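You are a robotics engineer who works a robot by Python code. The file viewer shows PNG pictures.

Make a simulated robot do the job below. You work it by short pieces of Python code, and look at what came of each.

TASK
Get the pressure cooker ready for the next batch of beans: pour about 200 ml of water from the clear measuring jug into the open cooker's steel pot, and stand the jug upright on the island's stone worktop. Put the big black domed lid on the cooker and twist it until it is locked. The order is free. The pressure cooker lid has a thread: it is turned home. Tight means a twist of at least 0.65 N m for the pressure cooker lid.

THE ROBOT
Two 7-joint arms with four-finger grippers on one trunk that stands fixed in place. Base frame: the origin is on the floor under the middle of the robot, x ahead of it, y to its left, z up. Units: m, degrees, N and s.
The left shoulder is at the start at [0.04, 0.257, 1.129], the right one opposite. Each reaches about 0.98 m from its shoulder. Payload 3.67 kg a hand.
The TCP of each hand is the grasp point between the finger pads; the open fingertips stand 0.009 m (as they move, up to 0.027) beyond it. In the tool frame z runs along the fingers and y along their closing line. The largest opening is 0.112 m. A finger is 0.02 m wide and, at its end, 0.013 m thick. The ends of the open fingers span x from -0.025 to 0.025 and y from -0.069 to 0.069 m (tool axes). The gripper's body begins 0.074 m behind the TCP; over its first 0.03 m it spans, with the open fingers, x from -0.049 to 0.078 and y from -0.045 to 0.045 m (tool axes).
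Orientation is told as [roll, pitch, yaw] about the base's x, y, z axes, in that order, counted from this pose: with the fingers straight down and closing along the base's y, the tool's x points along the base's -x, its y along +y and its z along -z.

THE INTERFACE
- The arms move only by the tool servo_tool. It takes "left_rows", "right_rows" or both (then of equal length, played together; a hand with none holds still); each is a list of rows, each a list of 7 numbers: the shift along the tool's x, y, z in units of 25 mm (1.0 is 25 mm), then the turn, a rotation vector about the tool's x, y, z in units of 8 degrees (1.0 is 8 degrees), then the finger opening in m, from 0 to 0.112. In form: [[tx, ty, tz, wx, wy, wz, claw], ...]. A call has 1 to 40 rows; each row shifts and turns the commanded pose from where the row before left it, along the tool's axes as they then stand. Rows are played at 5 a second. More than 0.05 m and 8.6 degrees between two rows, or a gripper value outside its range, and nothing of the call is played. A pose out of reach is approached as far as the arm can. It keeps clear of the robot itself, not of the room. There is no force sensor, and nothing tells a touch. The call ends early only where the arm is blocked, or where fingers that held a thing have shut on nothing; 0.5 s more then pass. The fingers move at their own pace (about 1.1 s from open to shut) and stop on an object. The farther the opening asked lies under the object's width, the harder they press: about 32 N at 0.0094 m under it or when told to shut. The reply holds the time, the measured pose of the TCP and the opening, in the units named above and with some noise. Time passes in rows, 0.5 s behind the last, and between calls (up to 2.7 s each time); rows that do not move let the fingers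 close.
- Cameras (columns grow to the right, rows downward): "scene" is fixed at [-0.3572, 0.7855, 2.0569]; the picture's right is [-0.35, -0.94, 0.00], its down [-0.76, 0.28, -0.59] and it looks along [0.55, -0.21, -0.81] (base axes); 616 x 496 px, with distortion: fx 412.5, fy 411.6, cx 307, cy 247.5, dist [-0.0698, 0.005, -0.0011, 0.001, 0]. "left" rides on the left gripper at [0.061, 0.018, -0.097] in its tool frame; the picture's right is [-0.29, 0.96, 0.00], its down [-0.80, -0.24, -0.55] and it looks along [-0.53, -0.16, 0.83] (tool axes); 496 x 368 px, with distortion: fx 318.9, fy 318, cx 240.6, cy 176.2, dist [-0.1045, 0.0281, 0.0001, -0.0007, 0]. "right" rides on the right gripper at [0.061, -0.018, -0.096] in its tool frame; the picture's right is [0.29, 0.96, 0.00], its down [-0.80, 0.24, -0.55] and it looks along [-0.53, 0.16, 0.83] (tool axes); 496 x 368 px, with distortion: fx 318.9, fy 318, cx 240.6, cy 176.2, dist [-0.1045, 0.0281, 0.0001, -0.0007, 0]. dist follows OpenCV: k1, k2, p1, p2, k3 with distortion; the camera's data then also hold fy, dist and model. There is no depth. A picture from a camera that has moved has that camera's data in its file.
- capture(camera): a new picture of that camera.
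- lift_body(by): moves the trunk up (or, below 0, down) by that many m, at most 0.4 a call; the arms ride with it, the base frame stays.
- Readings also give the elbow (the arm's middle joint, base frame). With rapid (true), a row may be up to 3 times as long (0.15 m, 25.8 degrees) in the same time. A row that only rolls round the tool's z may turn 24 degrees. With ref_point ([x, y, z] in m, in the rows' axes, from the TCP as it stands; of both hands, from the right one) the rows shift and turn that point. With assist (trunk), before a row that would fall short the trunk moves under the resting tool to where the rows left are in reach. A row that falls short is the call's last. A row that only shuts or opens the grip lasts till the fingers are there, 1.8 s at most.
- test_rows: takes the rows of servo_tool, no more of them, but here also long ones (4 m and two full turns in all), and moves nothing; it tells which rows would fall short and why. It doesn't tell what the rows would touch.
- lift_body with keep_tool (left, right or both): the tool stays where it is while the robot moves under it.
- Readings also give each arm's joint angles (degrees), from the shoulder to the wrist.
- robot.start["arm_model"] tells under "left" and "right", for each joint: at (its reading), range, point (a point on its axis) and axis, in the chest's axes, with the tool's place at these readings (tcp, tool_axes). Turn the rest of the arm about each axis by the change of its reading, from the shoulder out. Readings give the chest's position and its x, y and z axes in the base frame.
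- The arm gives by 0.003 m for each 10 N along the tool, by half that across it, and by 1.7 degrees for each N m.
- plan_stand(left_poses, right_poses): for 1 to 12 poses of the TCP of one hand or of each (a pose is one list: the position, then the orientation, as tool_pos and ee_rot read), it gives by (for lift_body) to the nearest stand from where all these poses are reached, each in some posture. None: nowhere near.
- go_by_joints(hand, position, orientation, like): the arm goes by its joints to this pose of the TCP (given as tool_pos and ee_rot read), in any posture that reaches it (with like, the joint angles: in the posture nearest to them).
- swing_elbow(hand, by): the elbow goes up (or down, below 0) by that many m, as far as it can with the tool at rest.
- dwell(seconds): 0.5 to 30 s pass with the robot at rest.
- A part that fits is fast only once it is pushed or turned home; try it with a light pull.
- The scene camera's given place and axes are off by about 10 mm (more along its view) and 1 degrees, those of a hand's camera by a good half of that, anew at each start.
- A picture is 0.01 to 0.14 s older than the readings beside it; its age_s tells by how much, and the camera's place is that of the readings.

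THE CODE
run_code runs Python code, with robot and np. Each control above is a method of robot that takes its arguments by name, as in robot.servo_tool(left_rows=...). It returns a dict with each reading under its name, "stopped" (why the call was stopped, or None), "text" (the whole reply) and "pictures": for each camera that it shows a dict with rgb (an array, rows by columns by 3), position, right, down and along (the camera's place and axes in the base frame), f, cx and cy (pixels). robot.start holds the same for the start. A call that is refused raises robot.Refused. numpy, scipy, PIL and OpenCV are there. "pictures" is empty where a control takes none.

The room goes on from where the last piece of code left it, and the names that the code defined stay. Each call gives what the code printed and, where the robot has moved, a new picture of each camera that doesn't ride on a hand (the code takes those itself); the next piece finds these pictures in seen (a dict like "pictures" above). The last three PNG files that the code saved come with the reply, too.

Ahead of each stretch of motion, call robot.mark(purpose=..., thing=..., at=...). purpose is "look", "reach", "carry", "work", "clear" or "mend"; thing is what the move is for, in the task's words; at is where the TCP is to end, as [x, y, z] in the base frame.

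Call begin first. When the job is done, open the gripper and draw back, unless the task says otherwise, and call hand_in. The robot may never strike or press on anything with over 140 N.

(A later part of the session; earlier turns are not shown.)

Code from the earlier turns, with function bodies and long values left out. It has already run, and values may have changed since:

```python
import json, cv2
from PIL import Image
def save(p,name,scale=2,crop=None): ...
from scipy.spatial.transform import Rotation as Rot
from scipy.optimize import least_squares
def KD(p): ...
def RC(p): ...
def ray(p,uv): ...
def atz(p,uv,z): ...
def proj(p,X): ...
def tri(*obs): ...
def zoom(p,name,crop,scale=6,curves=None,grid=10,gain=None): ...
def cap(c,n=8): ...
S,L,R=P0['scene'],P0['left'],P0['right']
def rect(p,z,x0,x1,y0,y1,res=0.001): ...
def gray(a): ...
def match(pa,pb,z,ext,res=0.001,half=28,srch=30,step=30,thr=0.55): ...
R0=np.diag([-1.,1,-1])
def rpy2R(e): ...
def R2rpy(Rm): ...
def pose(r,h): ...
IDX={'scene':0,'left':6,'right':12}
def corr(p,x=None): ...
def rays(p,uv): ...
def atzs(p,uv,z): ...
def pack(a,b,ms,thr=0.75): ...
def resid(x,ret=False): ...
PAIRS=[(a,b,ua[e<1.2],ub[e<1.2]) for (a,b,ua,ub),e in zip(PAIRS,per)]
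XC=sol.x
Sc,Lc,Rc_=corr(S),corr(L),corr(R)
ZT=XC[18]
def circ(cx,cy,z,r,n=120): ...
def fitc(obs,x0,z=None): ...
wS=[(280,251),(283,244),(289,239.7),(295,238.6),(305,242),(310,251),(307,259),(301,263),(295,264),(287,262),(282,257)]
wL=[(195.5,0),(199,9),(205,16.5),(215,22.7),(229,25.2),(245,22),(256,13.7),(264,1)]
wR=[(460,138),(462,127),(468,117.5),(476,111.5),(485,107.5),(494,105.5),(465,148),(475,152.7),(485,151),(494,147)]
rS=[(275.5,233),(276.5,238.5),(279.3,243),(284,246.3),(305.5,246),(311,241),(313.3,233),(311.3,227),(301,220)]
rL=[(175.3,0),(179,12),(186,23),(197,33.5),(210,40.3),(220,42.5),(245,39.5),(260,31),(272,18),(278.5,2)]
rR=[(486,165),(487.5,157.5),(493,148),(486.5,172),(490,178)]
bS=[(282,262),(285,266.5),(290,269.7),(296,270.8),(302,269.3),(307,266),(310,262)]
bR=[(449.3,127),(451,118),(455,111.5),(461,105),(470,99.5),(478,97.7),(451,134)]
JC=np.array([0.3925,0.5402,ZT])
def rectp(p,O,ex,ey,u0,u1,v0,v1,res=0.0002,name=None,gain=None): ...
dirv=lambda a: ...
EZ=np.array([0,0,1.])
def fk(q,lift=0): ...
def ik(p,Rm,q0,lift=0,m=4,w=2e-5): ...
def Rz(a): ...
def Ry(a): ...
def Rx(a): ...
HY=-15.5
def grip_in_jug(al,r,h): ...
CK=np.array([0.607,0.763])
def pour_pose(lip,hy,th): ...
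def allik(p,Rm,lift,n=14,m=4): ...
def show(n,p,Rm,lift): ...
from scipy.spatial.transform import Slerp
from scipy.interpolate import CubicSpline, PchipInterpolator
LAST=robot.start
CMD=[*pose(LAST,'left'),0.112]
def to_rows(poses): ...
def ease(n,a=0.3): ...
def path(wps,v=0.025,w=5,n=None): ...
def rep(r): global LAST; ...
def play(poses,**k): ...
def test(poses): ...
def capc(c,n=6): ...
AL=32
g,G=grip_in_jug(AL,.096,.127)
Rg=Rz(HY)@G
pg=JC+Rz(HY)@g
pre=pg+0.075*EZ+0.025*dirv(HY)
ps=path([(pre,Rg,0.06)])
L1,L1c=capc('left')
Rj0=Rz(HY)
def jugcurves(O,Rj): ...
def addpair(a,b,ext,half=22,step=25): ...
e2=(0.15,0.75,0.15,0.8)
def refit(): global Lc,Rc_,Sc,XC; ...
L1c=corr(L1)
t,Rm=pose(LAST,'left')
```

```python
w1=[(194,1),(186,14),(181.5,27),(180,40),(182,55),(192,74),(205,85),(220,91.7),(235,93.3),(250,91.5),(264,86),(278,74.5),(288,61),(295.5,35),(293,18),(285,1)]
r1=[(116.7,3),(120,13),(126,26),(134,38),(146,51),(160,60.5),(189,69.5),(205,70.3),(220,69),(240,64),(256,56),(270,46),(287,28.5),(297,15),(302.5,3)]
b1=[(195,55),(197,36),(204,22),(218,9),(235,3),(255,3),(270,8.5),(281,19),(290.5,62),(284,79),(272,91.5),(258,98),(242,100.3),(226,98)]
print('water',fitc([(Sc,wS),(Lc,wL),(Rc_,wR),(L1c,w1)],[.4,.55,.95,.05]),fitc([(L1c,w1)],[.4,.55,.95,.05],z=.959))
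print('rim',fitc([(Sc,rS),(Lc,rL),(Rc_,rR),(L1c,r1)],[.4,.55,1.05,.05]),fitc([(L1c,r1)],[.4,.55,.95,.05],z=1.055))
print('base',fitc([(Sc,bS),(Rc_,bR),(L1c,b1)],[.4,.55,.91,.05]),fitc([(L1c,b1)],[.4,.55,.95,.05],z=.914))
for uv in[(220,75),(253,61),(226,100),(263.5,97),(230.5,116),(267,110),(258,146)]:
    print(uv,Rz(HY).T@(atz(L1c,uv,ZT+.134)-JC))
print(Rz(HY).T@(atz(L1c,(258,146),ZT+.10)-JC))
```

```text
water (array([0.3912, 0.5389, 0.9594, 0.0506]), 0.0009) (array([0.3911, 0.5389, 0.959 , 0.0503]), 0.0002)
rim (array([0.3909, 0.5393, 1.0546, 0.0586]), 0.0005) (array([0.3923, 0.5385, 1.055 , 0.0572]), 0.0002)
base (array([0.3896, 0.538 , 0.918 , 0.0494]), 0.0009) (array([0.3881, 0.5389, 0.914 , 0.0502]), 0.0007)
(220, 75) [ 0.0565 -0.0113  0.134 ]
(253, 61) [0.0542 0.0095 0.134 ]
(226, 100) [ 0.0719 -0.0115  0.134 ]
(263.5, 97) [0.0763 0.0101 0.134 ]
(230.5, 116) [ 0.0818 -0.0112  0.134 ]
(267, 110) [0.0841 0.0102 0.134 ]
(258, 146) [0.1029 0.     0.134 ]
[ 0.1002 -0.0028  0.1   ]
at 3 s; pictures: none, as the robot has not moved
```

```python
pg2=pg+Rz(HY)@np.array([0.0005,-0.0012,0.001])
robot.mark(purpose='reach',thing='clear measuring jug',at=[float(v) for v in pg2])
ps=path([(pg2,Rg,0.04)],v=0.016)
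ps+=[(pg2,Rg,0.026),(pg2,Rg,0.0),(pg2,Rg,0.0)]
r=play(ps)
L2,L2c=capc('left')
JC=np.array([0.3912,0.539,0.911]);ZT=0.911
zoom(L2c,'a.png',(0,0,496,368),3,curves=jugcurves(JC,Rj0),grid=20)
```

```text
t 6.8 stopped None pos [0.4848 0.5139 1.0387] rot [0.0, 31.9, -15.6] open 0.0221 q [-32.9, 134.3, 16.3, 83.5, 125.6, -104.9, -8.6] elbow [0.2027, 0.503, 1.3235] trunk [-0.249, 0.265]
  off from command [-0.0004  0.0006  0.001 ] [-0.03 -0.1  -0.1 ]
at 7 s; pictures: scene, a.png
```

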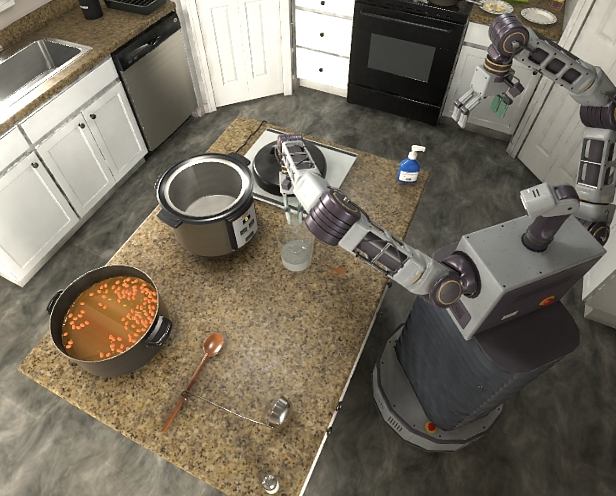

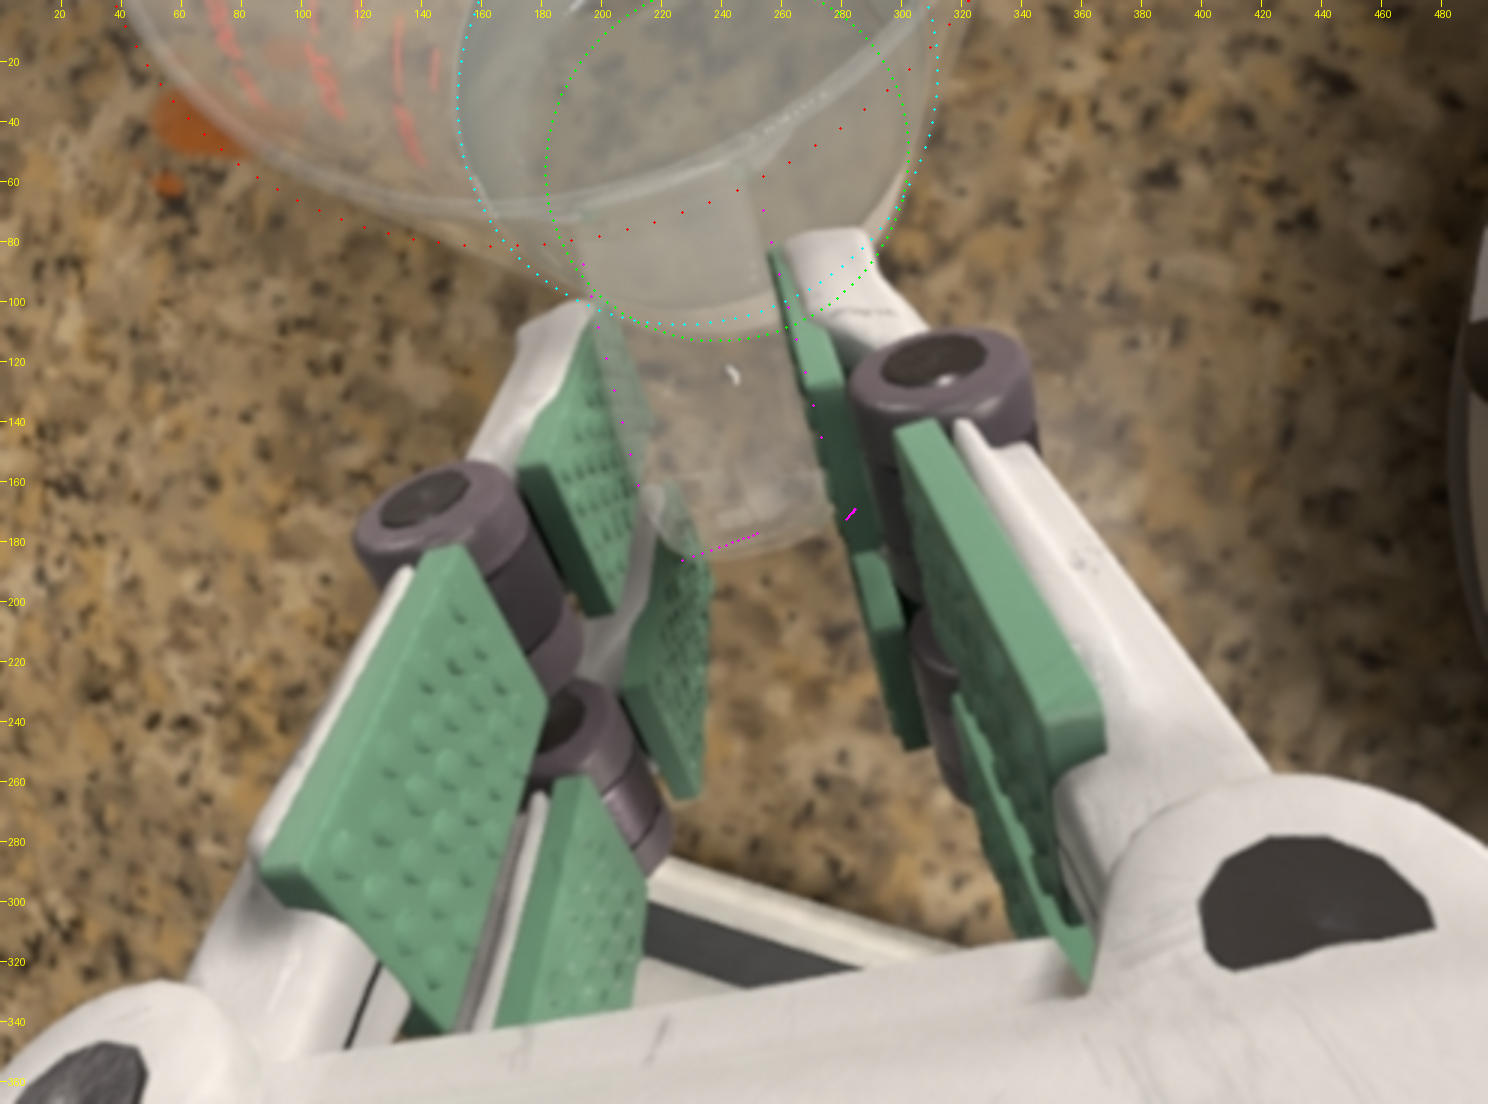

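```python
tG,RG=pose(LAST,'left')
robot.mark(purpose='carry',thing='clear measuring jug',at=[0.66,0.66,1.36])
r=robot.lift_body(by=0.035);CMD[0]=CMD[0]+[0,0,.035];rep(r)
L3,L3c=capc('left')
Image.fromarray(np.vstack([L2['rgb'][:200,20:360],L3['rgb'][:200,20:360]])).resize((1020,1200),Image.BICUBIC).save('a.png')
```

```text
t 7.9 stopped None pos [0.4852 0.5149 1.0747] rot [-0.3, 32.0, -15.4] open 0.0221 q [-32.9, 134.5, 16.2, 83.3, 125.9, -105.0, -8.8] elbow [0.2032, 0.5029, 1.3604] trunk [-0.284, 0.23]
  off from command [0.     0.0016 0.002 ] [-0.25  0.07  0.26]
at 8 s; pictures: scene, a.png
```

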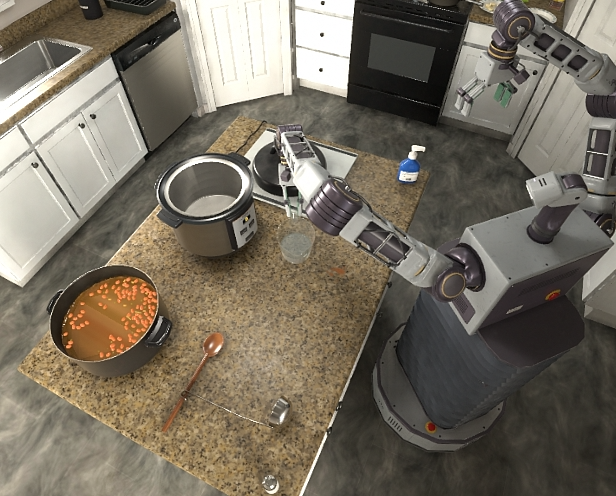

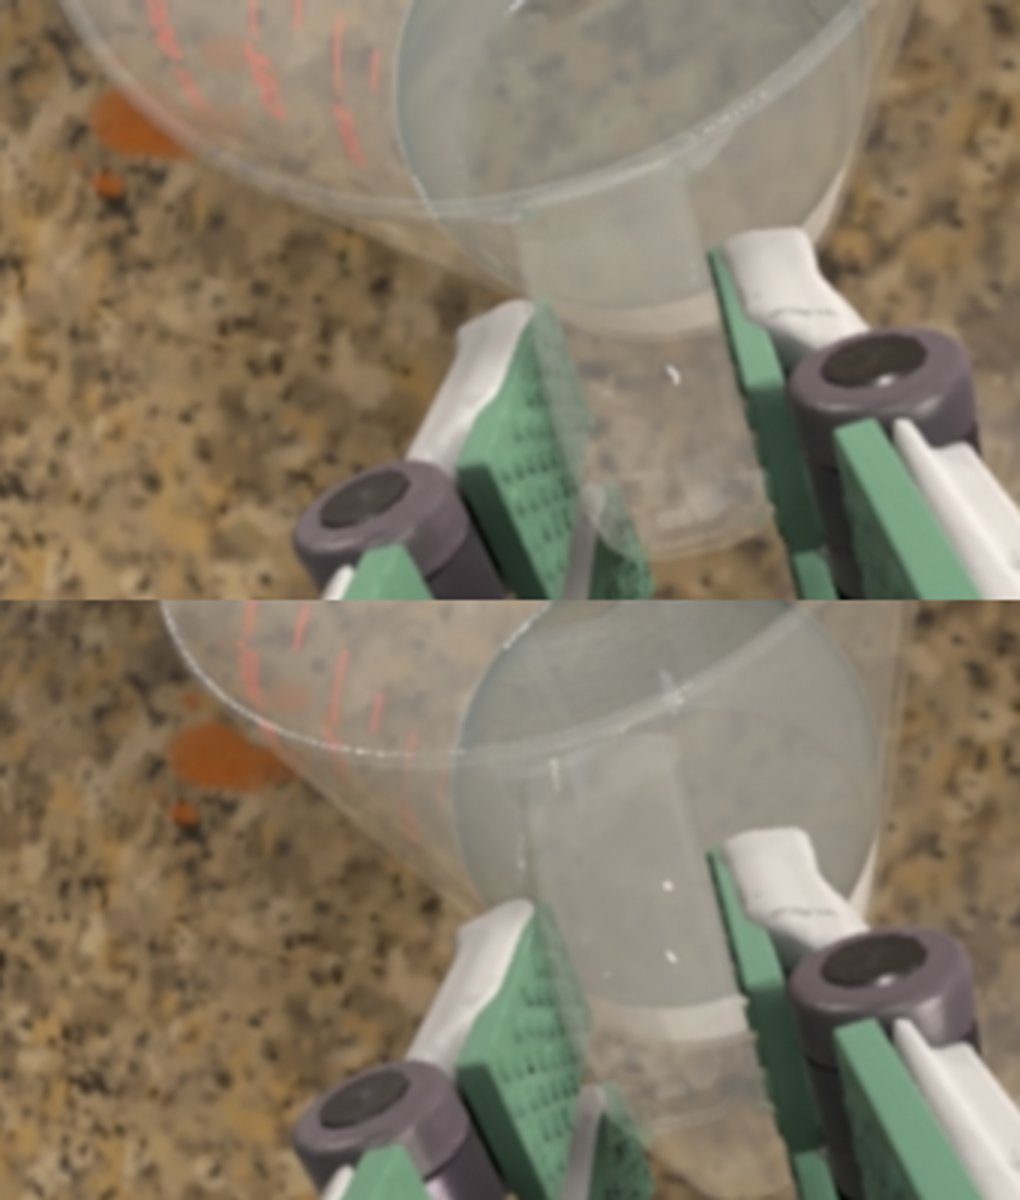

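```python
S3,S3c=capc('scene');R3,R3c=capc('right');L3b,L3bc=capc('left')
zoom(L3bc,'a.png',(40,0,340,220),5)
zoom(S3c,'b.png',(265,195,335,280),12,grid=5)
rectp(R3c,JC,dirv(-16),EZ,-0.08,0.14,-0.06,0.19,name='c.png',res=0.00025)
```

```text
at 8 s; pictures: a.png, b.png, c.png
```

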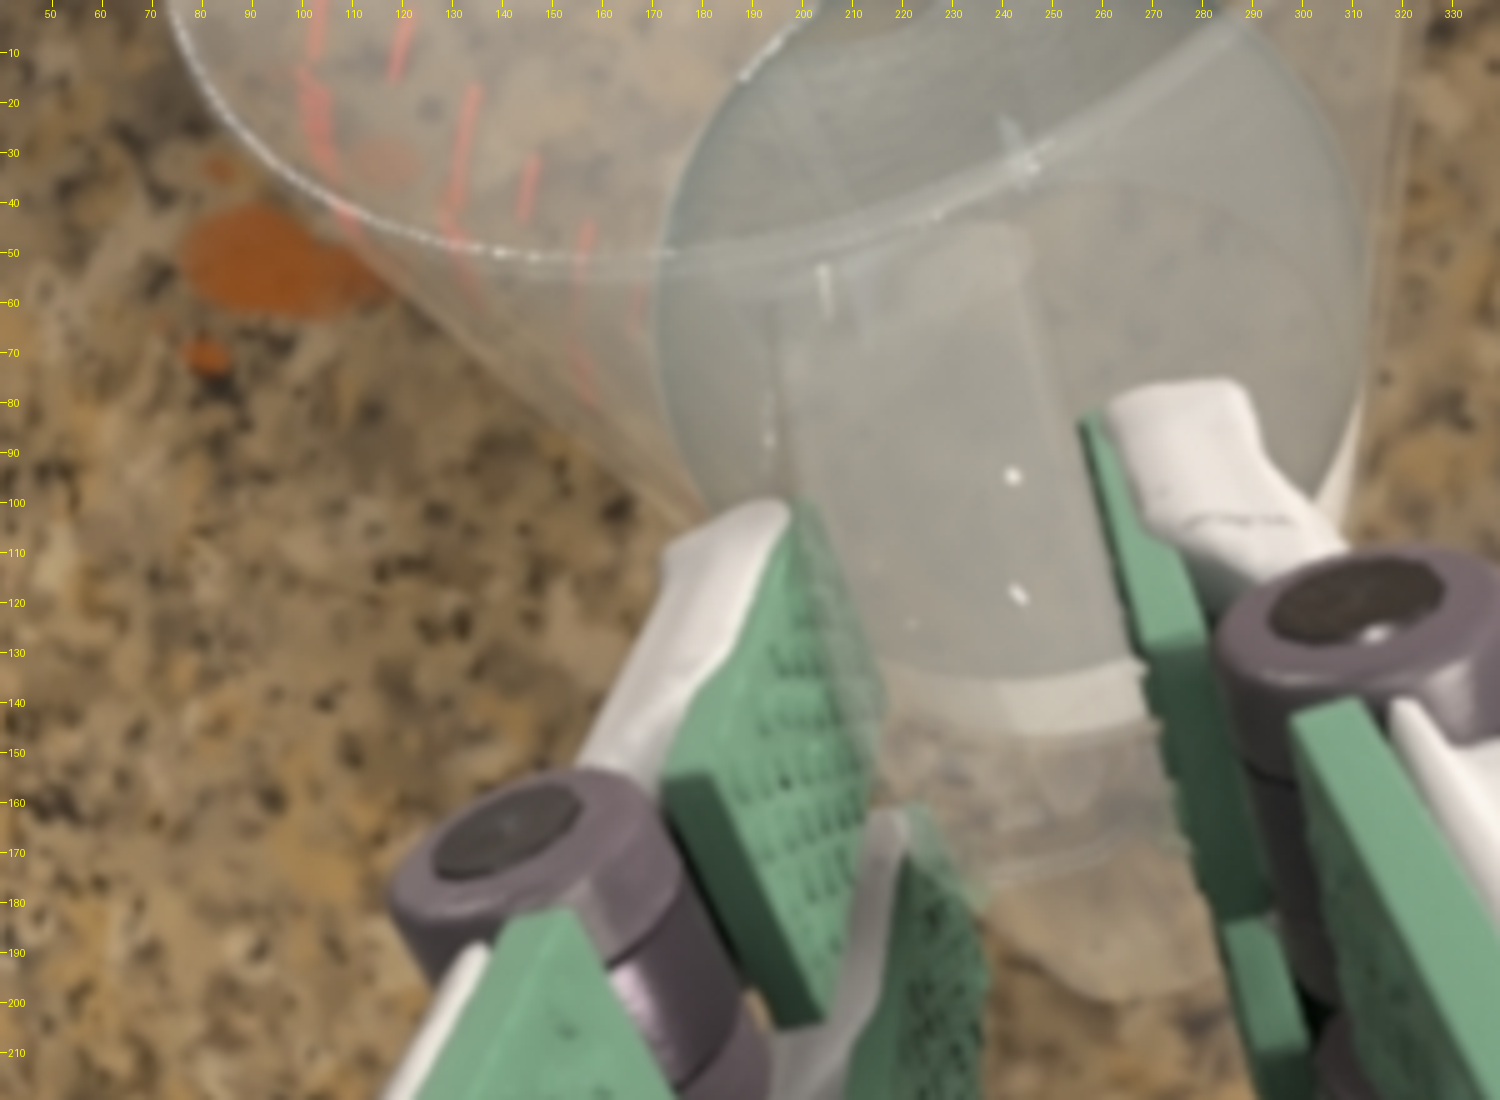

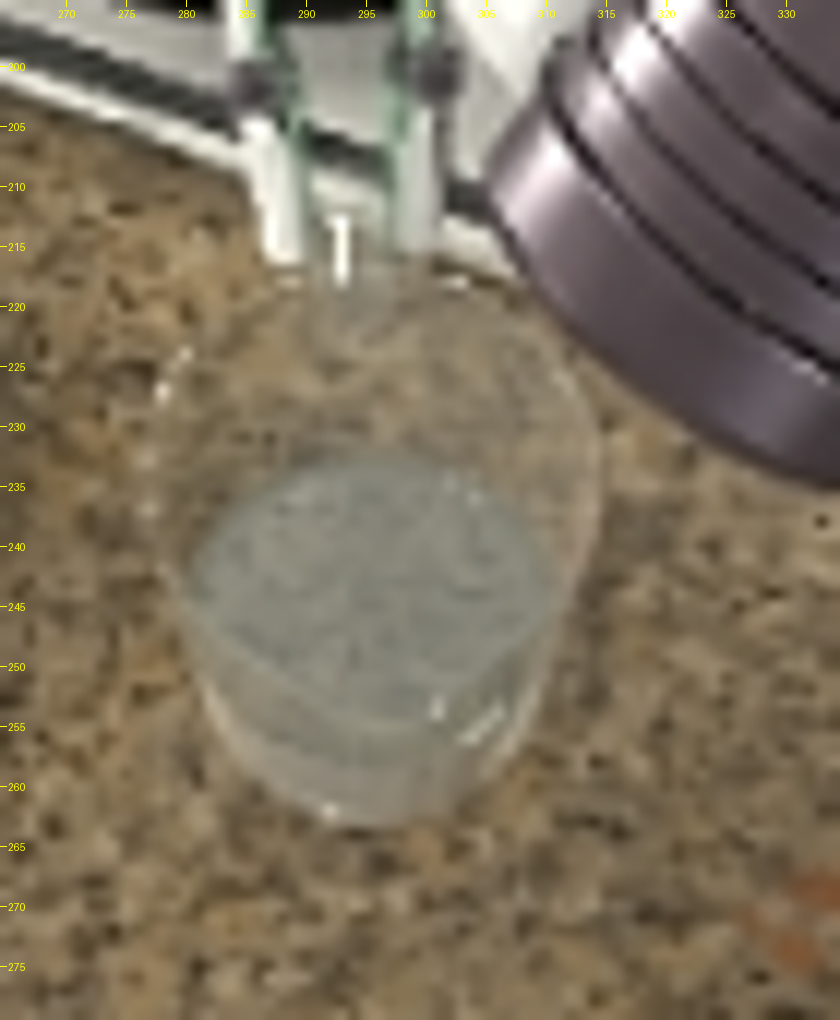

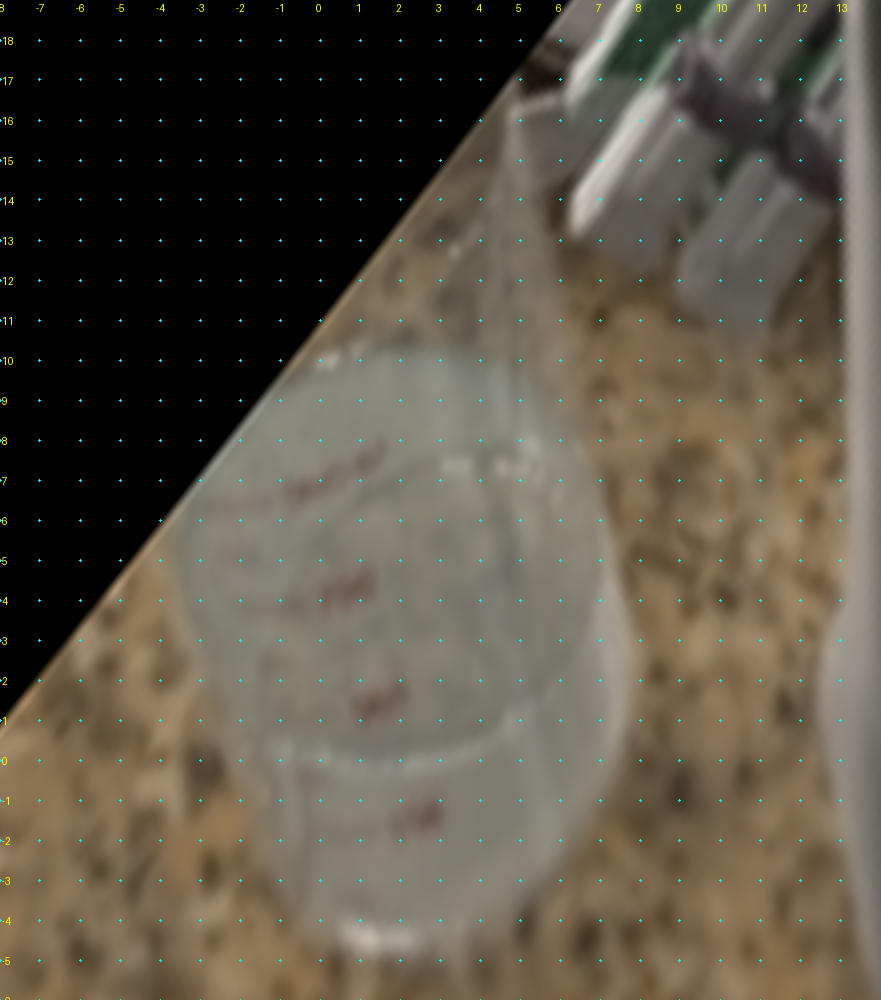

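```python
rim3=[(74.5,2),(80,16),(90,29.3),(100,36.5),(115,44),(140,50.2),(170,50.5),(200,48),(227,41),(250,29),(270,15),(285,2)]
rim2=[(44,2),(52,16),(70,35),(90,50),(120,63),(150,68.5),(180,68.5),(210,62),(240,51.5),(274,32),(300,10)]
bot3=[(226,143),(250,147),(268,144),(311.5,85),(309,102),(255,35.8),(275,37.5),(290,44.5),(303,56)]
def plane_res(p,uv,O,Rj,h,r):
    d=rays(p,uv)@Rj;o=Rj.T@(p['position']-O);X=o+d*((h-o[2])/d[:,2])[:,None]
    return np.linalg.norm(X[:,:2],axis=1)-r
print(plane_res(L2c,rim2,JC,Rj0,.144,.0572))
def jp(x): return JC+Rj0@x[:3],Rj0@Ry(-x[3])
def f(x):
    O,Rj=jp(x)
    return np.r_[plane_res(L3bc,rim3,O,Rj,.144,.0565),plane_res(L3bc,bot3,O,Rj,.003,.047),0.5*plane_res(S3c,[(277,236),(278,227),(280,224),(303,218),(311,226),(314.5,233),(312,243),(283,247)],O,Rj,.144,.058)]
s=least_squares(f,[.03,0,.012,16]);print(s.x,s.fun.round(4));O3,Rj3=jp(s.x)
print('edge',O3+Rj3@[-.047,0,0])
A=Ry(-s.x[3]);piv=np.linalg.lstsq((np.eye(3)-A),s.x[:3]-[0,0,.036],rcond=1e-6)[0];print('pivot',piv)
rectp(R3c,O3,Rj3[:,0],Rj3[:,2],0.03,0.13,-0.0,0.16,name='a.png',res=0.0002)
rectp(Rc_,JC,Rj0[:,0],EZ,0.03,0.13,-0.0,0.16,name='b.png',res=0.0002)
for uv in[(238,185),(250,195),(262,200),(281,196),(240,177),(260,172.5)]:
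    o,d=ray(L3bc,uv);o=Rj3.T@(o-O3);d=Rj3.T@d;print(uv,[ (o+d*(h-o[2])/d[2]).round(4) for h in(.03,.05,.12)])
zoom(L3bc,'c.png',(0,0,496,368),2,curves=jugcurves(O3,Rj3),grid=20)
```

```text
[-0.0002 -0.0003 -0.0012 -0.0016 -0.0021 -0.0023 -0.0023 -0.0025 -0.0023
 -0.0019 -0.0016]
[ 0.0277  0.0007  0.0186 13.9804] [-0.0005  0.      0.0004  0.0001 -0.     -0.0002 -0.0005  0.0004  0.001
  0.0005 -0.0001 -0.0006  0.0028  0.0027  0.0027  0.0005  0.0006  0.0022
  0.0023  0.0018  0.0019 -0.0017 -0.0022 -0.0026 -0.0011 -0.0012  0.0019
  0.0033  0.0009]
edge [0.3742 0.5445 0.9183]
pivot [0.0847 0.     0.1044]
(238, 185) [array([ 0.0813, -0.0225,  0.03  ]), array([ 0.0858, -0.0189,  0.05  ]), array([ 0.1016, -0.0064,  0.12  ])]
(250, 195) [array([ 0.0899, -0.016 ,  0.03  ]), array([ 0.0936, -0.013 ,  0.05  ]), array([ 0.1064, -0.0027,  0.12  ])]
(262, 200) [array([ 0.095 , -0.0089,  0.03  ]), array([ 0.0982, -0.0067,  0.05  ]), array([0.1093, 0.0013, 0.12  ])]
(281, 196) [array([0.0954, 0.0037, 0.03  ]), array([0.0985, 0.0048, 0.05  ]), array([0.1095, 0.0084, 0.12  ])]
(240, 177) [array([ 0.0763, -0.0201,  0.03  ]), array([ 0.0813, -0.0167,  0.05  ]), array([ 0.0988, -0.005 ,  0.12  ])]
(260, 172.5) [array([ 0.0767, -0.0062,  0.03  ]), array([ 0.0816, -0.0042,  0.05  ]), array([0.099 , 0.0028, 0.12  ])]
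at 8 s; pictures: a.png, b.png, c.png
```

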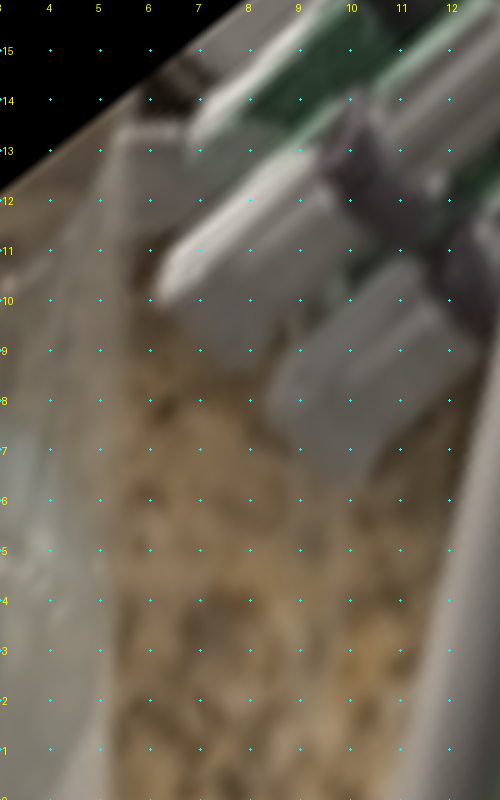

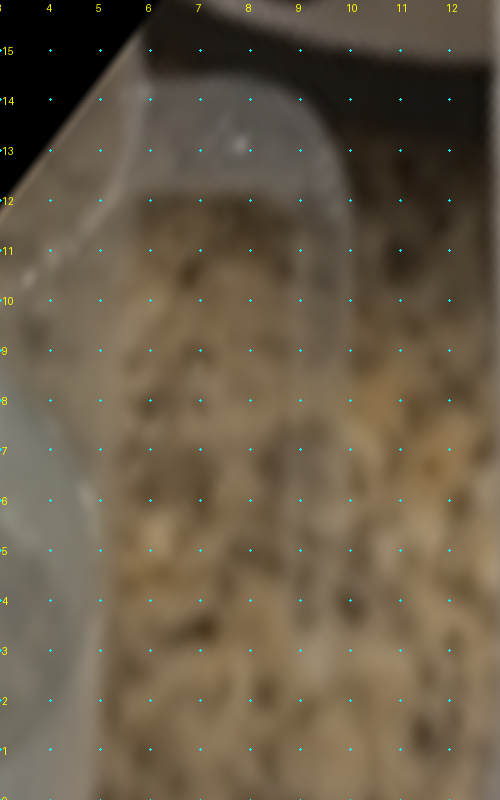

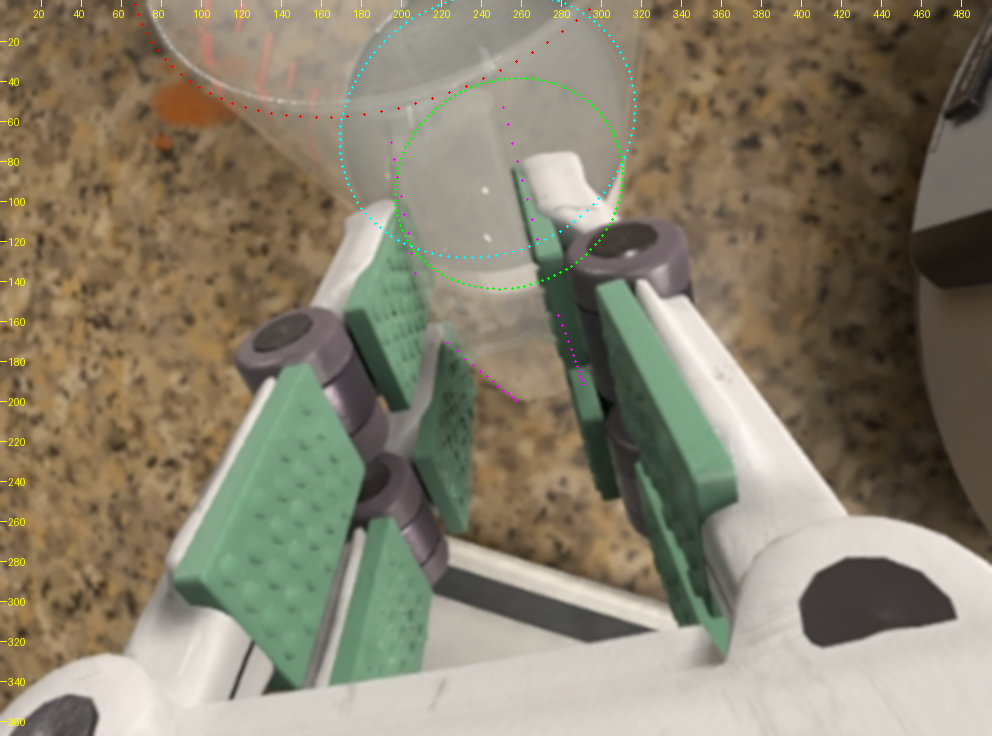

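```python
w3=[(198,4),(188,14.5),(177,32),(171,52),(170.3,66),(173,83),(179,99),(225,134),(243,135.3),(262,132.3),(303,99),(311,75),(312,55),(308,33),(299,17),(288,5)]
wS3=[(280,244),(283,238),(289,233.6),(296,232.5),(304,235),(309,240),(310.7,245),(305,255),(296,258.3),(287,255.5),(282,250)]
pl=lambda u,v:JC+u*dirv(-16)+v*EZ
wR3=proj(R3c,[pl(*a) for a in[(.02,.104),(-.005,.096),(.048,.095),(.067,.07),(.071,.05),(.062,.022),(.04,.004),(.02,.001),(-.005,.006),(-.028,.03),(-.036,.055)]])
print('water',fitc([(S3c,wS3),(L3bc,w3),(R3c,wR3)],[.4,.55,.95,.05]))
# labels
lab0=[(.0045,.0375),(.006,.0655),(.0065,.0925),(.0105,.118)]
lab3=[(.0245,-.014),(.0145,.015),(.0065,.043),(.003,.0715)]
a=[];b=[]
for (u0,v0),(u,v) in zip([(.001,-.02),(.001,.009),(.0015,.039),(.006,.067)],lab3):
    res=[]
    for p,X in((Rc_,np.array([0.3925,0.5402,.9097])+u0*dirv(-16)+v0*EZ),(R3c,pl(u,v))):
        o=Rj0.T@(p['position']-JC);d=Rj0.T@(X-p['position']);res.append(o+d*(-.053-o[1])/d[1])
    print(res)
def side_grip(beta,flip,hy,C=JC,h=.078,r=.093):
    Rm=Rz(hy+90)@Ry(-(90-beta))@R0
    if flip: Rm=Rm@Rz(180)
    return C+r*dirv(hy)+h*EZ,Rm
qn=np.array(LAST['left_joint angles'])
for beta in(30,45):
  for flip in(0,1):
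    for lift in(0.0,.15,.26):
        p,Rm=side_grip(beta,flip,HY,JC+.028*dirv(HY))
        q,e=ik(p,Rm,qn,lift);q2,e2=ik(p-.06*Rm[:,2],Rm,q,lift);print(beta,flip,Rm[2,0].round(1),lift,q.round(0),round(e,4),fk(q,lift)[2][3].round(2),q2.round(0),round(e2,4))
```

```text
water (array([0.4075, 0.5325, 0.97  , 0.051 ]), 0.0016)
[array([ 0.006 , -0.053 ,  0.0395]), array([ 0.0264, -0.053 ,  0.0476])]
[array([ 0.006 , -0.053 ,  0.0655]), array([ 0.0174, -0.053 ,  0.0739])]
[array([ 0.0065, -0.053 ,  0.0925]), array([ 0.0102, -0.053 ,  0.0992])]
[array([ 0.0105, -0.053 ,  0.1177]), array([ 0.007 , -0.053 ,  0.1249])]
30 0 -0.9 0.0 [ -36.  120.   25.  122.   53. -100.  127.] 0.0 [0.17 0.56 1.26] [ -36.  124.   30.  126.   60. -105.  130.] 0.0
30 0 -0.9 0.15 [-61. 125.  28. 115.  45. -93. 142.] 0.0 [0.24 0.54 1.36] [ -59.  128.   31.  121.   50. -100.  144.] 0.0
30 0 -0.9 0.26 [-62. 143.  10. 111.  52. -71. 159.] 0.0313 [0.31 0.46 1.5 ] [-62. 143.  17. 115.  55. -80. 159.] 0.0228
30 1 0.9 0.0 [-27. 143.   7. 122.  68. -81. -43.] 0.0 [0.2  0.47 1.37] [-25. 143.  14. 126.  73. -88. -43.] 0.0
30 1 0.9 0.15 [-52. 143.  11. 115.  58. -80. -28.] 0.0 [0.28 0.46 1.43] [-49. 143.  17. 121.  61. -87. -28.] 0.0
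30 1 0.9 0.26 [-62. 143.  10. 111.  52. -71. -21.] 0.0313 [0.31 0.46 1.5 ] [-62. 143.  17. 115.  55. -80. -21.] 0.0228
45 0 -0.7 0.0 [-28. 117.  21. 119.  66. -91. 119.] 0.0 [0.15 0.56 1.27] [-25. 120.  26. 122.  73. -96. 121.] 0.0
45 0 -0.7 0.15 [-52. 118.  26. 116.  55. -83. 132.] 0.0 [0.2  0.56 1.37] [-48. 120.  29. 121.  59. -89. 133.] 0.0
45 0 -0.7 0.26 [-62. 142.  12. 107.  60. -63. 152.] 0.0001 [0.3  0.47 1.49] [-56. 143.  13. 114.  63. -68. 152.] 0.0
45 1 0.7 0.0 [-20. 137.   6. 119.  79. -74. -56.] 0.0 [0.16 0.5  1.36] [-16. 139.  10. 122.  85. -79. -56.] 0.0
45 1 0.7 0.15 [-43. 140.   7. 116.  67. -66. -38.] 0.0 [0.25 0.48 1.46] [-37. 142.   9. 121.  73. -70. -38.] 0.0
45 1 0.7 0.26 [-62. 143.  10. 107.  60. -61. -28.] 0.0 [0.31 0.46 1.5 ] [-56. 143.  13. 114.  64. -67. -28.] 0.0
at 8 s; pictures: none, as the robot has not moved
```

```python
t_,R_=pose(LAST,'left')
CAMp=R_.T@(L3bc['position']-t_);CAMR=RC(L3bc)@R_
def vcam(p,Rm):
    c=dict(L3bc);c['position']=p+Rm@CAMp;c['right'],c['down'],c['along']=CAMR@Rm.T;return c
tiles=[]
for flip in(0,1):
    row=[]
    for beta in(10,30,45):
        g,G=side_grip(beta,flip,0,np.zeros(3))
        g=g-0.008*G[:,2]
        c=vcam(g,G);im=(L3bc['rgb']*.6).astype(np.uint8).copy()
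        for cv,col in zip(jugcurves(np.zeros(3),np.eye(3)),[(255,0,0),(0,255,255),(0,255,0),(255,0,255)]):
            for u in proj(c,cv):
                if abs(u).max()<2000: cv2.circle(im,(int(u[0]),int(u[1])),1,col,-1)
        row.append(im)
        if beta>10:
          q,e=ik(*side_grip(beta,flip,HY,JC+.033*dirv(HY)),qn,0.035)
          for hy in(-15.5,-35):
            qq=q
            for th,z,back in((30,1.28,.08),(60,1.22,.0),(82,1.19,.0)):
                p,Rm=pour_pose(np.r_[CK,z]-back*dirv(42)+0.02*dirv(hy),hy,th);qq,e=ik(p,Rm,qq,.26);print(flip,beta,hy,th,p.round(3),qq.round(0),round(e,4))
    tiles.append(np.hstack(row))
Image.fromarray(np.vstack(tiles)).save('a.png')
```

```text
0 30 -15.5 30 [0.733 0.651 1.309] [-53. 129.  35.  77.  49. -64. 131.] 0.0
0 30 -15.5 60 [0.756 0.715 1.332] [-57. 121.  40.  72.  29. -49. 160.] 0.0
0 30 -15.5 82 [0.706 0.728 1.345] [-62. 103.  57.  85.  15. -49. 168.] 0.0267
0 30 -35 30 [0.702 0.593 1.309] [-41. 115.  31.  97.  39. -55. 124.] 0.0
0 30 -35 60 [0.731 0.668 1.332] [-48. 107.  39.  87.  23. -36. 151.] 0.0
0 30 -35 82 [0.689 0.697 1.345] [-62.  93.  59.  93.   8. -30. 168.] 0.0095
0 45 -15.5 30 [0.732 0.652 1.31 ] [-48. 125.  33.  75.  66. -54. 116.] 0.0
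0 45 -15.5 60 [0.755 0.716 1.333] [-53. 114.  41.  73.  41. -34. 144.] 0.0
0 45 -15.5 82 [0.704 0.73  1.345] [-62.  97.  58.  85.  13. -31. 168.] 0.0107
0 45 -35 30 [0.702 0.594 1.31 ] [-37. 114.  30.  92.  63. -47. 103.] 0.0
0 45 -35 60 [0.731 0.67  1.333] [-43. 104.  35.  82.  58. -20. 115.] 0.0
0 45 -35 82 [0.688 0.699 1.345] [-43.  90.  40.  87.  19.  -8. 157.] 0.0001
1 30 -15.5 30 [0.733 0.651 1.309] [-45. 140.  14.  77.  61. -54. -41.] 0.0
1 30 -15.5 60 [0.756 0.715 1.332] [-49. 130.  20.  72.  36. -45.  -9.] 0.0
1 30 -15.5 82 [0.706 0.728 1.345] [-43. 113.  24.  85.   9. -51.  14.] 0.0
1 30 -35 30 [0.702 0.593 1.309] [-31. 131.   9.  97.  45. -46. -42.] 0.0
1 30 -35 60 [0.731 0.668 1.332] [-38. 113.  22.  87.  21. -33. -19.] 0.0
1 30 -35 82 [0.689 0.697 1.345] [-36.  95.  28.  92.  -1. -30.   1.] 0.0
1 45 -15.5 30 [0.732 0.652 1.31 ] [-41. 135.  15.  75.  77. -45. -60.] 0.0
1 45 -15.5 60 [0.755 0.716 1.333] [-46. 119.  27.  73.  43. -30. -29.] 0.0
1 45 -15.5 82 [0.704 0.73  1.345] [-47. 100.  38.  85.   4. -31.   3.] 0.0
1 45 -35 30 [0.702 0.594 1.31 ] [-27. 126.  11.  92.  71. -37. -70.] 0.0
1 45 -35 60 [0.731 0.67  1.333] [-34. 109.  22.  82.  56. -16. -57.] 0.0
1 45 -35 82 [0.688 0.699 1.345] [-33.  90.  30.  87.  18.  -8. -22.] 0.0001
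at 8 s; pictures: a.png
```

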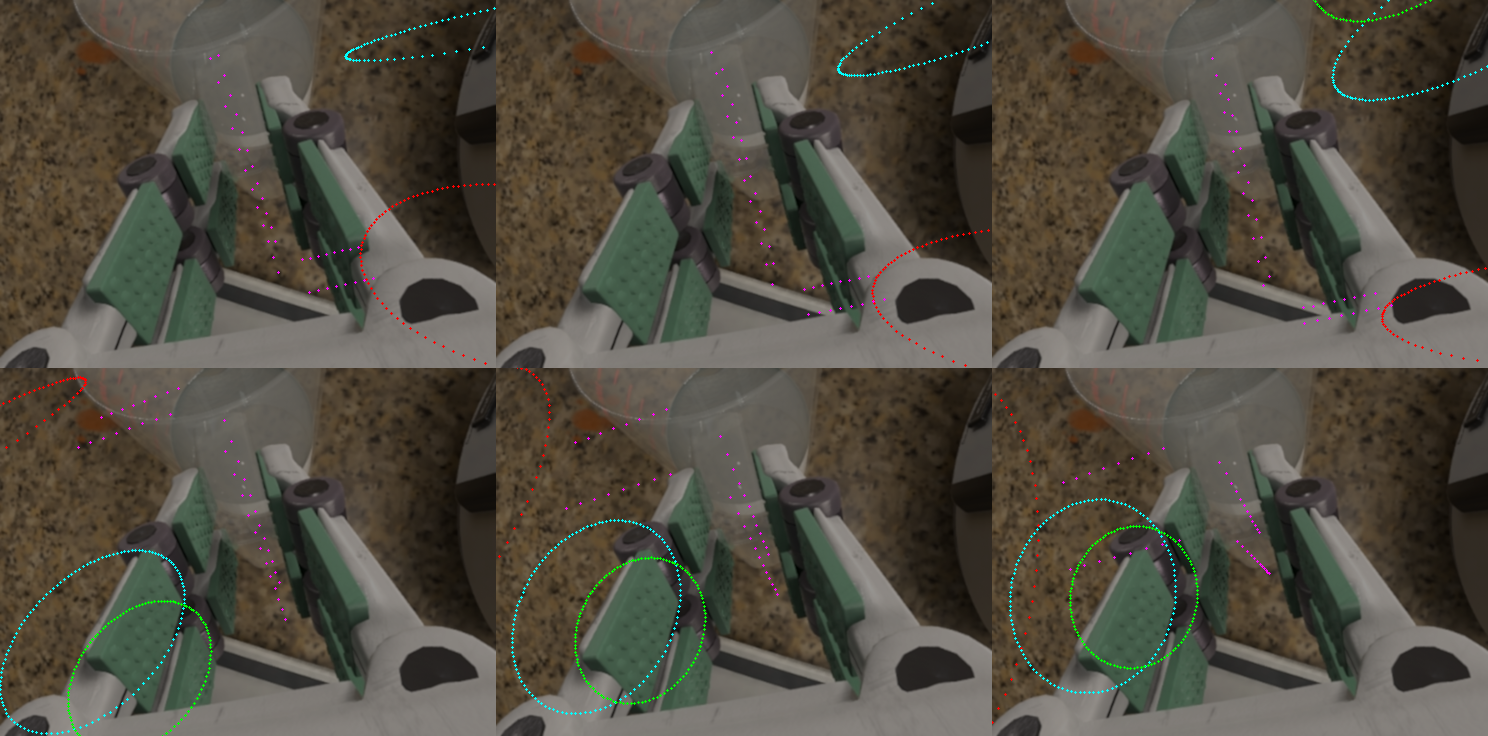

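```python
p0=CMD[0].copy();v0=np.array([.1026,0,.1387])
wp=[(p0+Rj0@(Ry(a)@v0-v0),CMD[1],0.0) for a in(4,8,12,16.3)]
print(wp[-1][0]-p0)
ps=path(wp,v=0.009)
robot.mark(purpose='mend',thing='clear measuring jug',at=[float(v) for v in wp[-1][0]])
r=play(ps)
L4,L4c=capc('left');R4,R4c=capc('right');S4,S4c=capc('scene')
JC2=JC+0.033*dirv(HY)
zoom(L4c,'a.png',(40,0,340,220),5,curves=jugcurves(JC2,Rj0))
rectp(R4c,JC2,dirv(-16),EZ,-0.08,0.14,-0.06,0.19,name='c.png',res=0.00025)
```

```text
[ 0.0335 -0.0093 -0.0344]
t 9.8 stopped None pos [0.5178 0.5024 1.0407] rot [0.2, 31.8, -15.3] open 0.0221 q [-41.5, 137.8, 19.3, 77.6, 127.2, -101.8, -9.3] elbow [0.239, 0.484, 1.3439] trunk [-0.284, 0.23]
  off from command [-0.0009 -0.0016  0.0023] [ 0.11 -0.24  0.09]
at 10 s; pictures: scene, a.png, c.png
```

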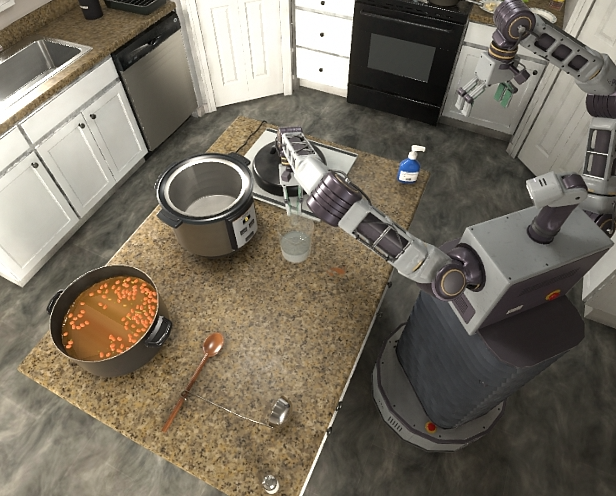

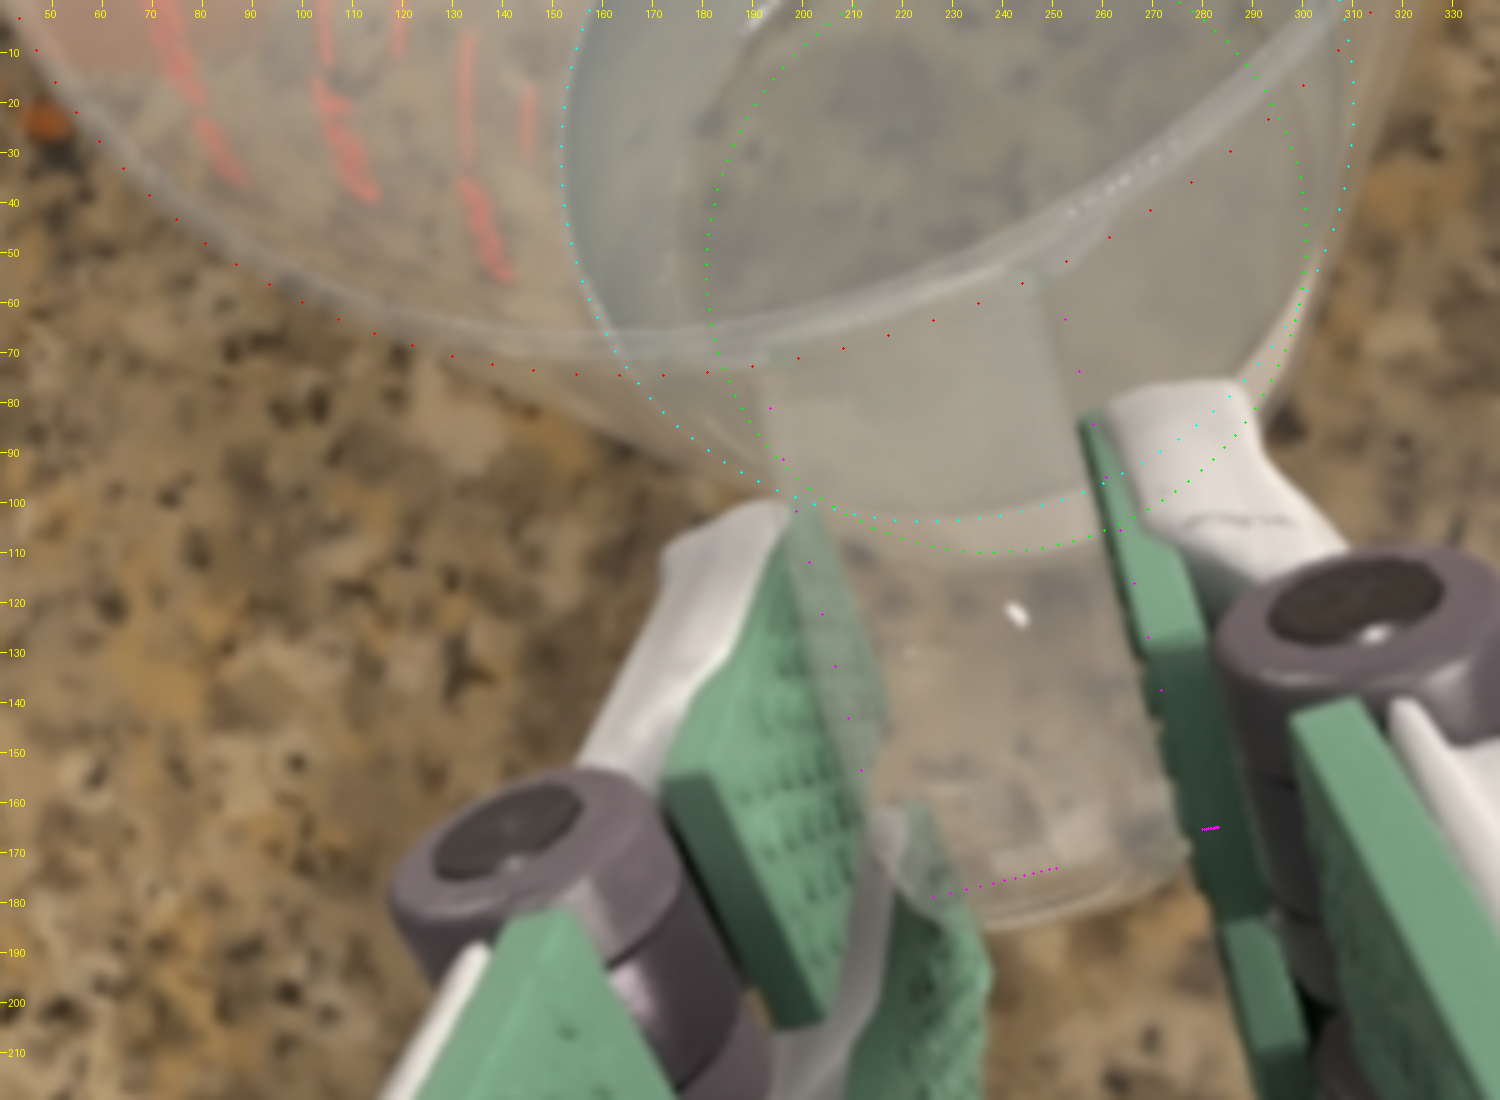

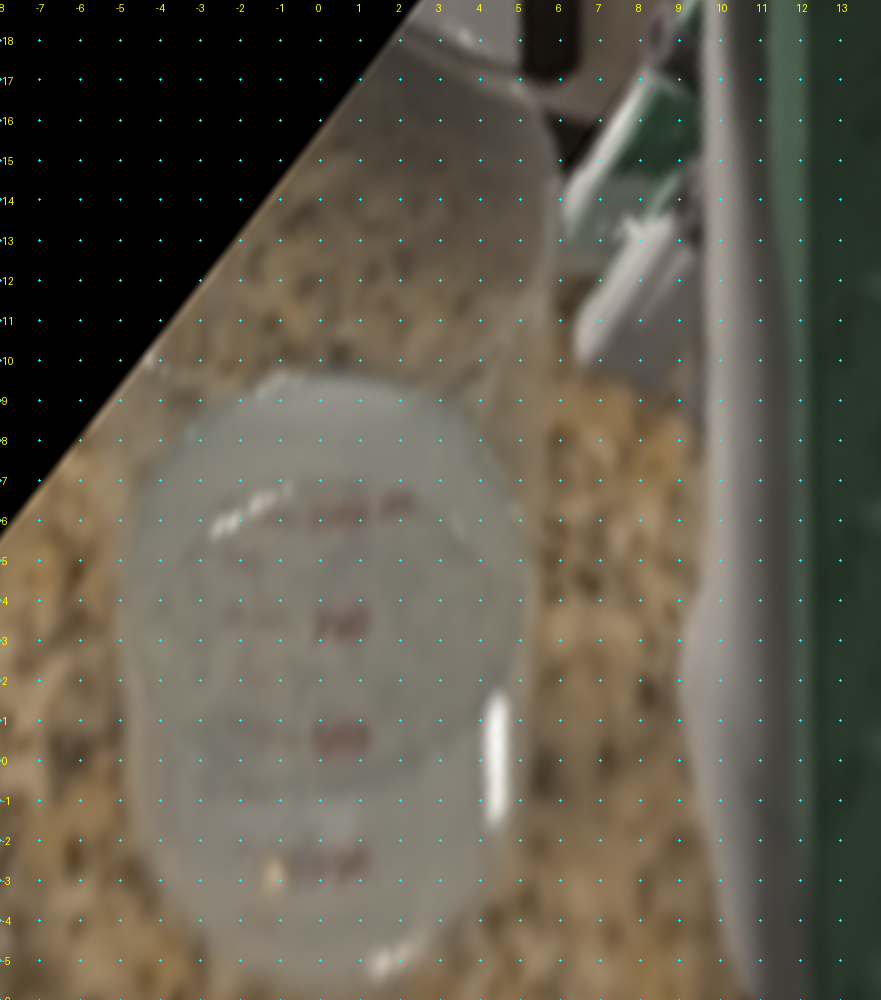

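```python
def gpts(c):
    zt=np.interp(c,[0,.03,.06,.09,.112],[.027,.027,.024,.017,.009]);P=[]
    for x in(-.026,-.012,0,.012,.026):
        for s in(-1,1):
            for z in np.linspace(zt,zt-.046,7):
                P+=[[x,s*c/2,z],[x,s*(c/2+.013),z]]
            P+=[[x,s*(c/2+.019),zt-.053],[x,s*(c/2+.003),zt-.053]]
            for u in(.33,.66,1): P+=[[x,s*((c/2+.019)*(1-u)+.042*u),(zt-.053)*(1-u)-.074*u]]
    for x in np.linspace(-.049,.078,9):
        for y in np.linspace(-.045,.045,5):
            for z in(-.074,-.104,-.13):P.append([x,y,z])
    return np.array(P)
HC=np.array([[x,y,z] for x,z in [(a,.132) for a in np.linspace(.058,.078,8)]+[(.078+.017*np.sin(a),.115+.017*np.cos(a)) for a in np.linspace(0,np.pi/2,9)]+list(zip(np.linspace(.095,.092,25),np.linspace(.115,.035,25))) for y in(-.006,0,.006)])
def jugclear(p,Rm,c,O,Rj):
    X=(p+gpts(c)@Rm.T-O)@Rj
    rr=np.hypot(X[:,0],X[:,1])-(.049+.0095*np.clip(X[:,2],0,.144)/.144);dz=X[:,2]-.144
    db=np.where(dz>0,np.hypot(np.maximum(rr,0),dz),rr)
    dh=np.linalg.norm(X[:,None]-HC[None],axis=2).min()-.005
    return round(float(db.min()),4),round(float(dh),4),round(float(X[:,2].min()),3)
BETA=38
ps_,Rs=side_grip(BETA,1,HY,JC2,h=.073,r=.0935);ps_=ps_-0.004*Rs[:,2]
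pre=ps_-0.065*Rs[:,2]
sl=Slerp([0,1],Rot.from_matrix([CMD[1],Rs]))
J=lambda *a:JC2+Rj0@np.array(a)
sv=list(CMD);CMD[2]=0.04
ps=[(CMD[0],CMD[1],0.04)]+path([(J(.128,-.002,.168),sl(.06).as_matrix(),.04),(J(.128,-.055,.155),sl(.55).as_matrix(),.034),(pre,Rs,.028)],v=.02,w=7.5)
CMD[:]=sv
for a in ps: print(jugclear(*a,JC2,Rj0))
print('grasp',[jugclear(ps_-d*Rs[:,2],Rs,.028,JC2,Rj0) for d in(.04,.02,0)])
t=test(ps)
```

```text
(0.0095, 0.0087, 0.092)
(0.0112, 0.0086, 0.095)
(0.0162, 0.0073, 0.104)
(0.0241, 0.0107, 0.118)
(0.0351, 0.0229, 0.13)
(0.0371, 0.0258, 0.131)
(0.0376, 0.0276, 0.129)
(0.0381, 0.0309, 0.127)
(0.0389, 0.0328, 0.124)
(0.0392, 0.0339, 0.121)
(0.0375, 0.0348, 0.117)
(0.0333, 0.0314, 0.114)
(0.0286, 0.0261, 0.109)
(0.0245, 0.0203, 0.103)
(0.0206, 0.0149, 0.096)
(0.0171, 0.0114, 0.089)
(0.0143, 0.0105, 0.083)
(0.0124, 0.0112, 0.08)
(0.0118, 0.0116, 0.078)
grasp [(0.0104, 0.008, 0.063), (0.0077, 0.0077, 0.051), (0.0039, 0.0078, 0.038)]
19 every row is in reach
at 10 s; pictures: scene
```

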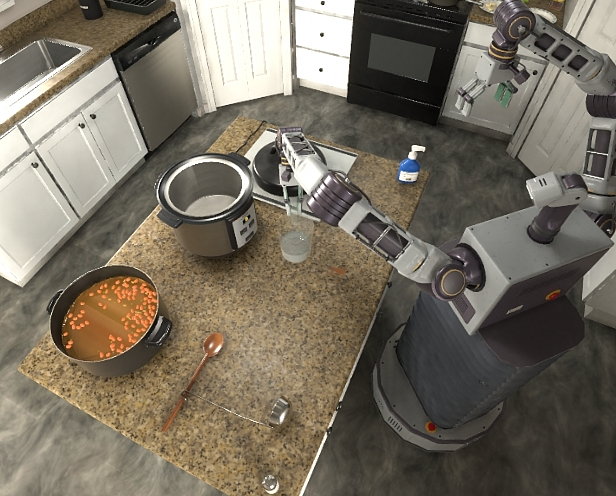

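```python
BETA=35
ps_,Rs=side_grip(BETA,1,HY,JC2,h=.073,r=.0935);ps_=ps_-0.004*Rs[:,2]
pre=ps_-0.072*Rs[:,2]
sl=Slerp([0,1],Rot.from_matrix([CMD[1],Rs]))
CMD[2]=0.04
ps=[(CMD[0],CMD[1],0.04)]+path([(J(.128,-.001,.168),sl(.05).as_matrix(),.04),(J(.13,-.06,.158),sl(.55).as_matrix(),.034),(pre,Rs,.027)],v=.02,w=7.5)
robot.mark(purpose='mend',thing='clear measuring jug',at=[float(v) for v in ps_])
r=play(ps)
L5,L5c=capc('left')
zoom(L5c,'a.png',(0,0,340,260),4,curves=jugcurves(JC2,Rj0)[:3]+[JC2+HC[1::3]@Rj0.T])
rectp(L5c,JC2,Rj0[:,0],EZ,0.03,0.13,0,0.15,name='b.png',res=0.00015)
```

```text
t 14.3 stopped None pos [0.496  0.4459 1.0301] rot [-0.4, 55.3, -106.1] open 0.0276 q [-29.7, 134.1, 20.6, 125.7, 70.4, -92.9, -45.2] elbow [0.1902, 0.5013, 1.3681] trunk [-0.284, 0.23]
  off from command [-0.0005  0.0007  0.0025] [ 0.35  0.14 -0.27]
at 14 s; pictures: scene, a.png, b.png
```

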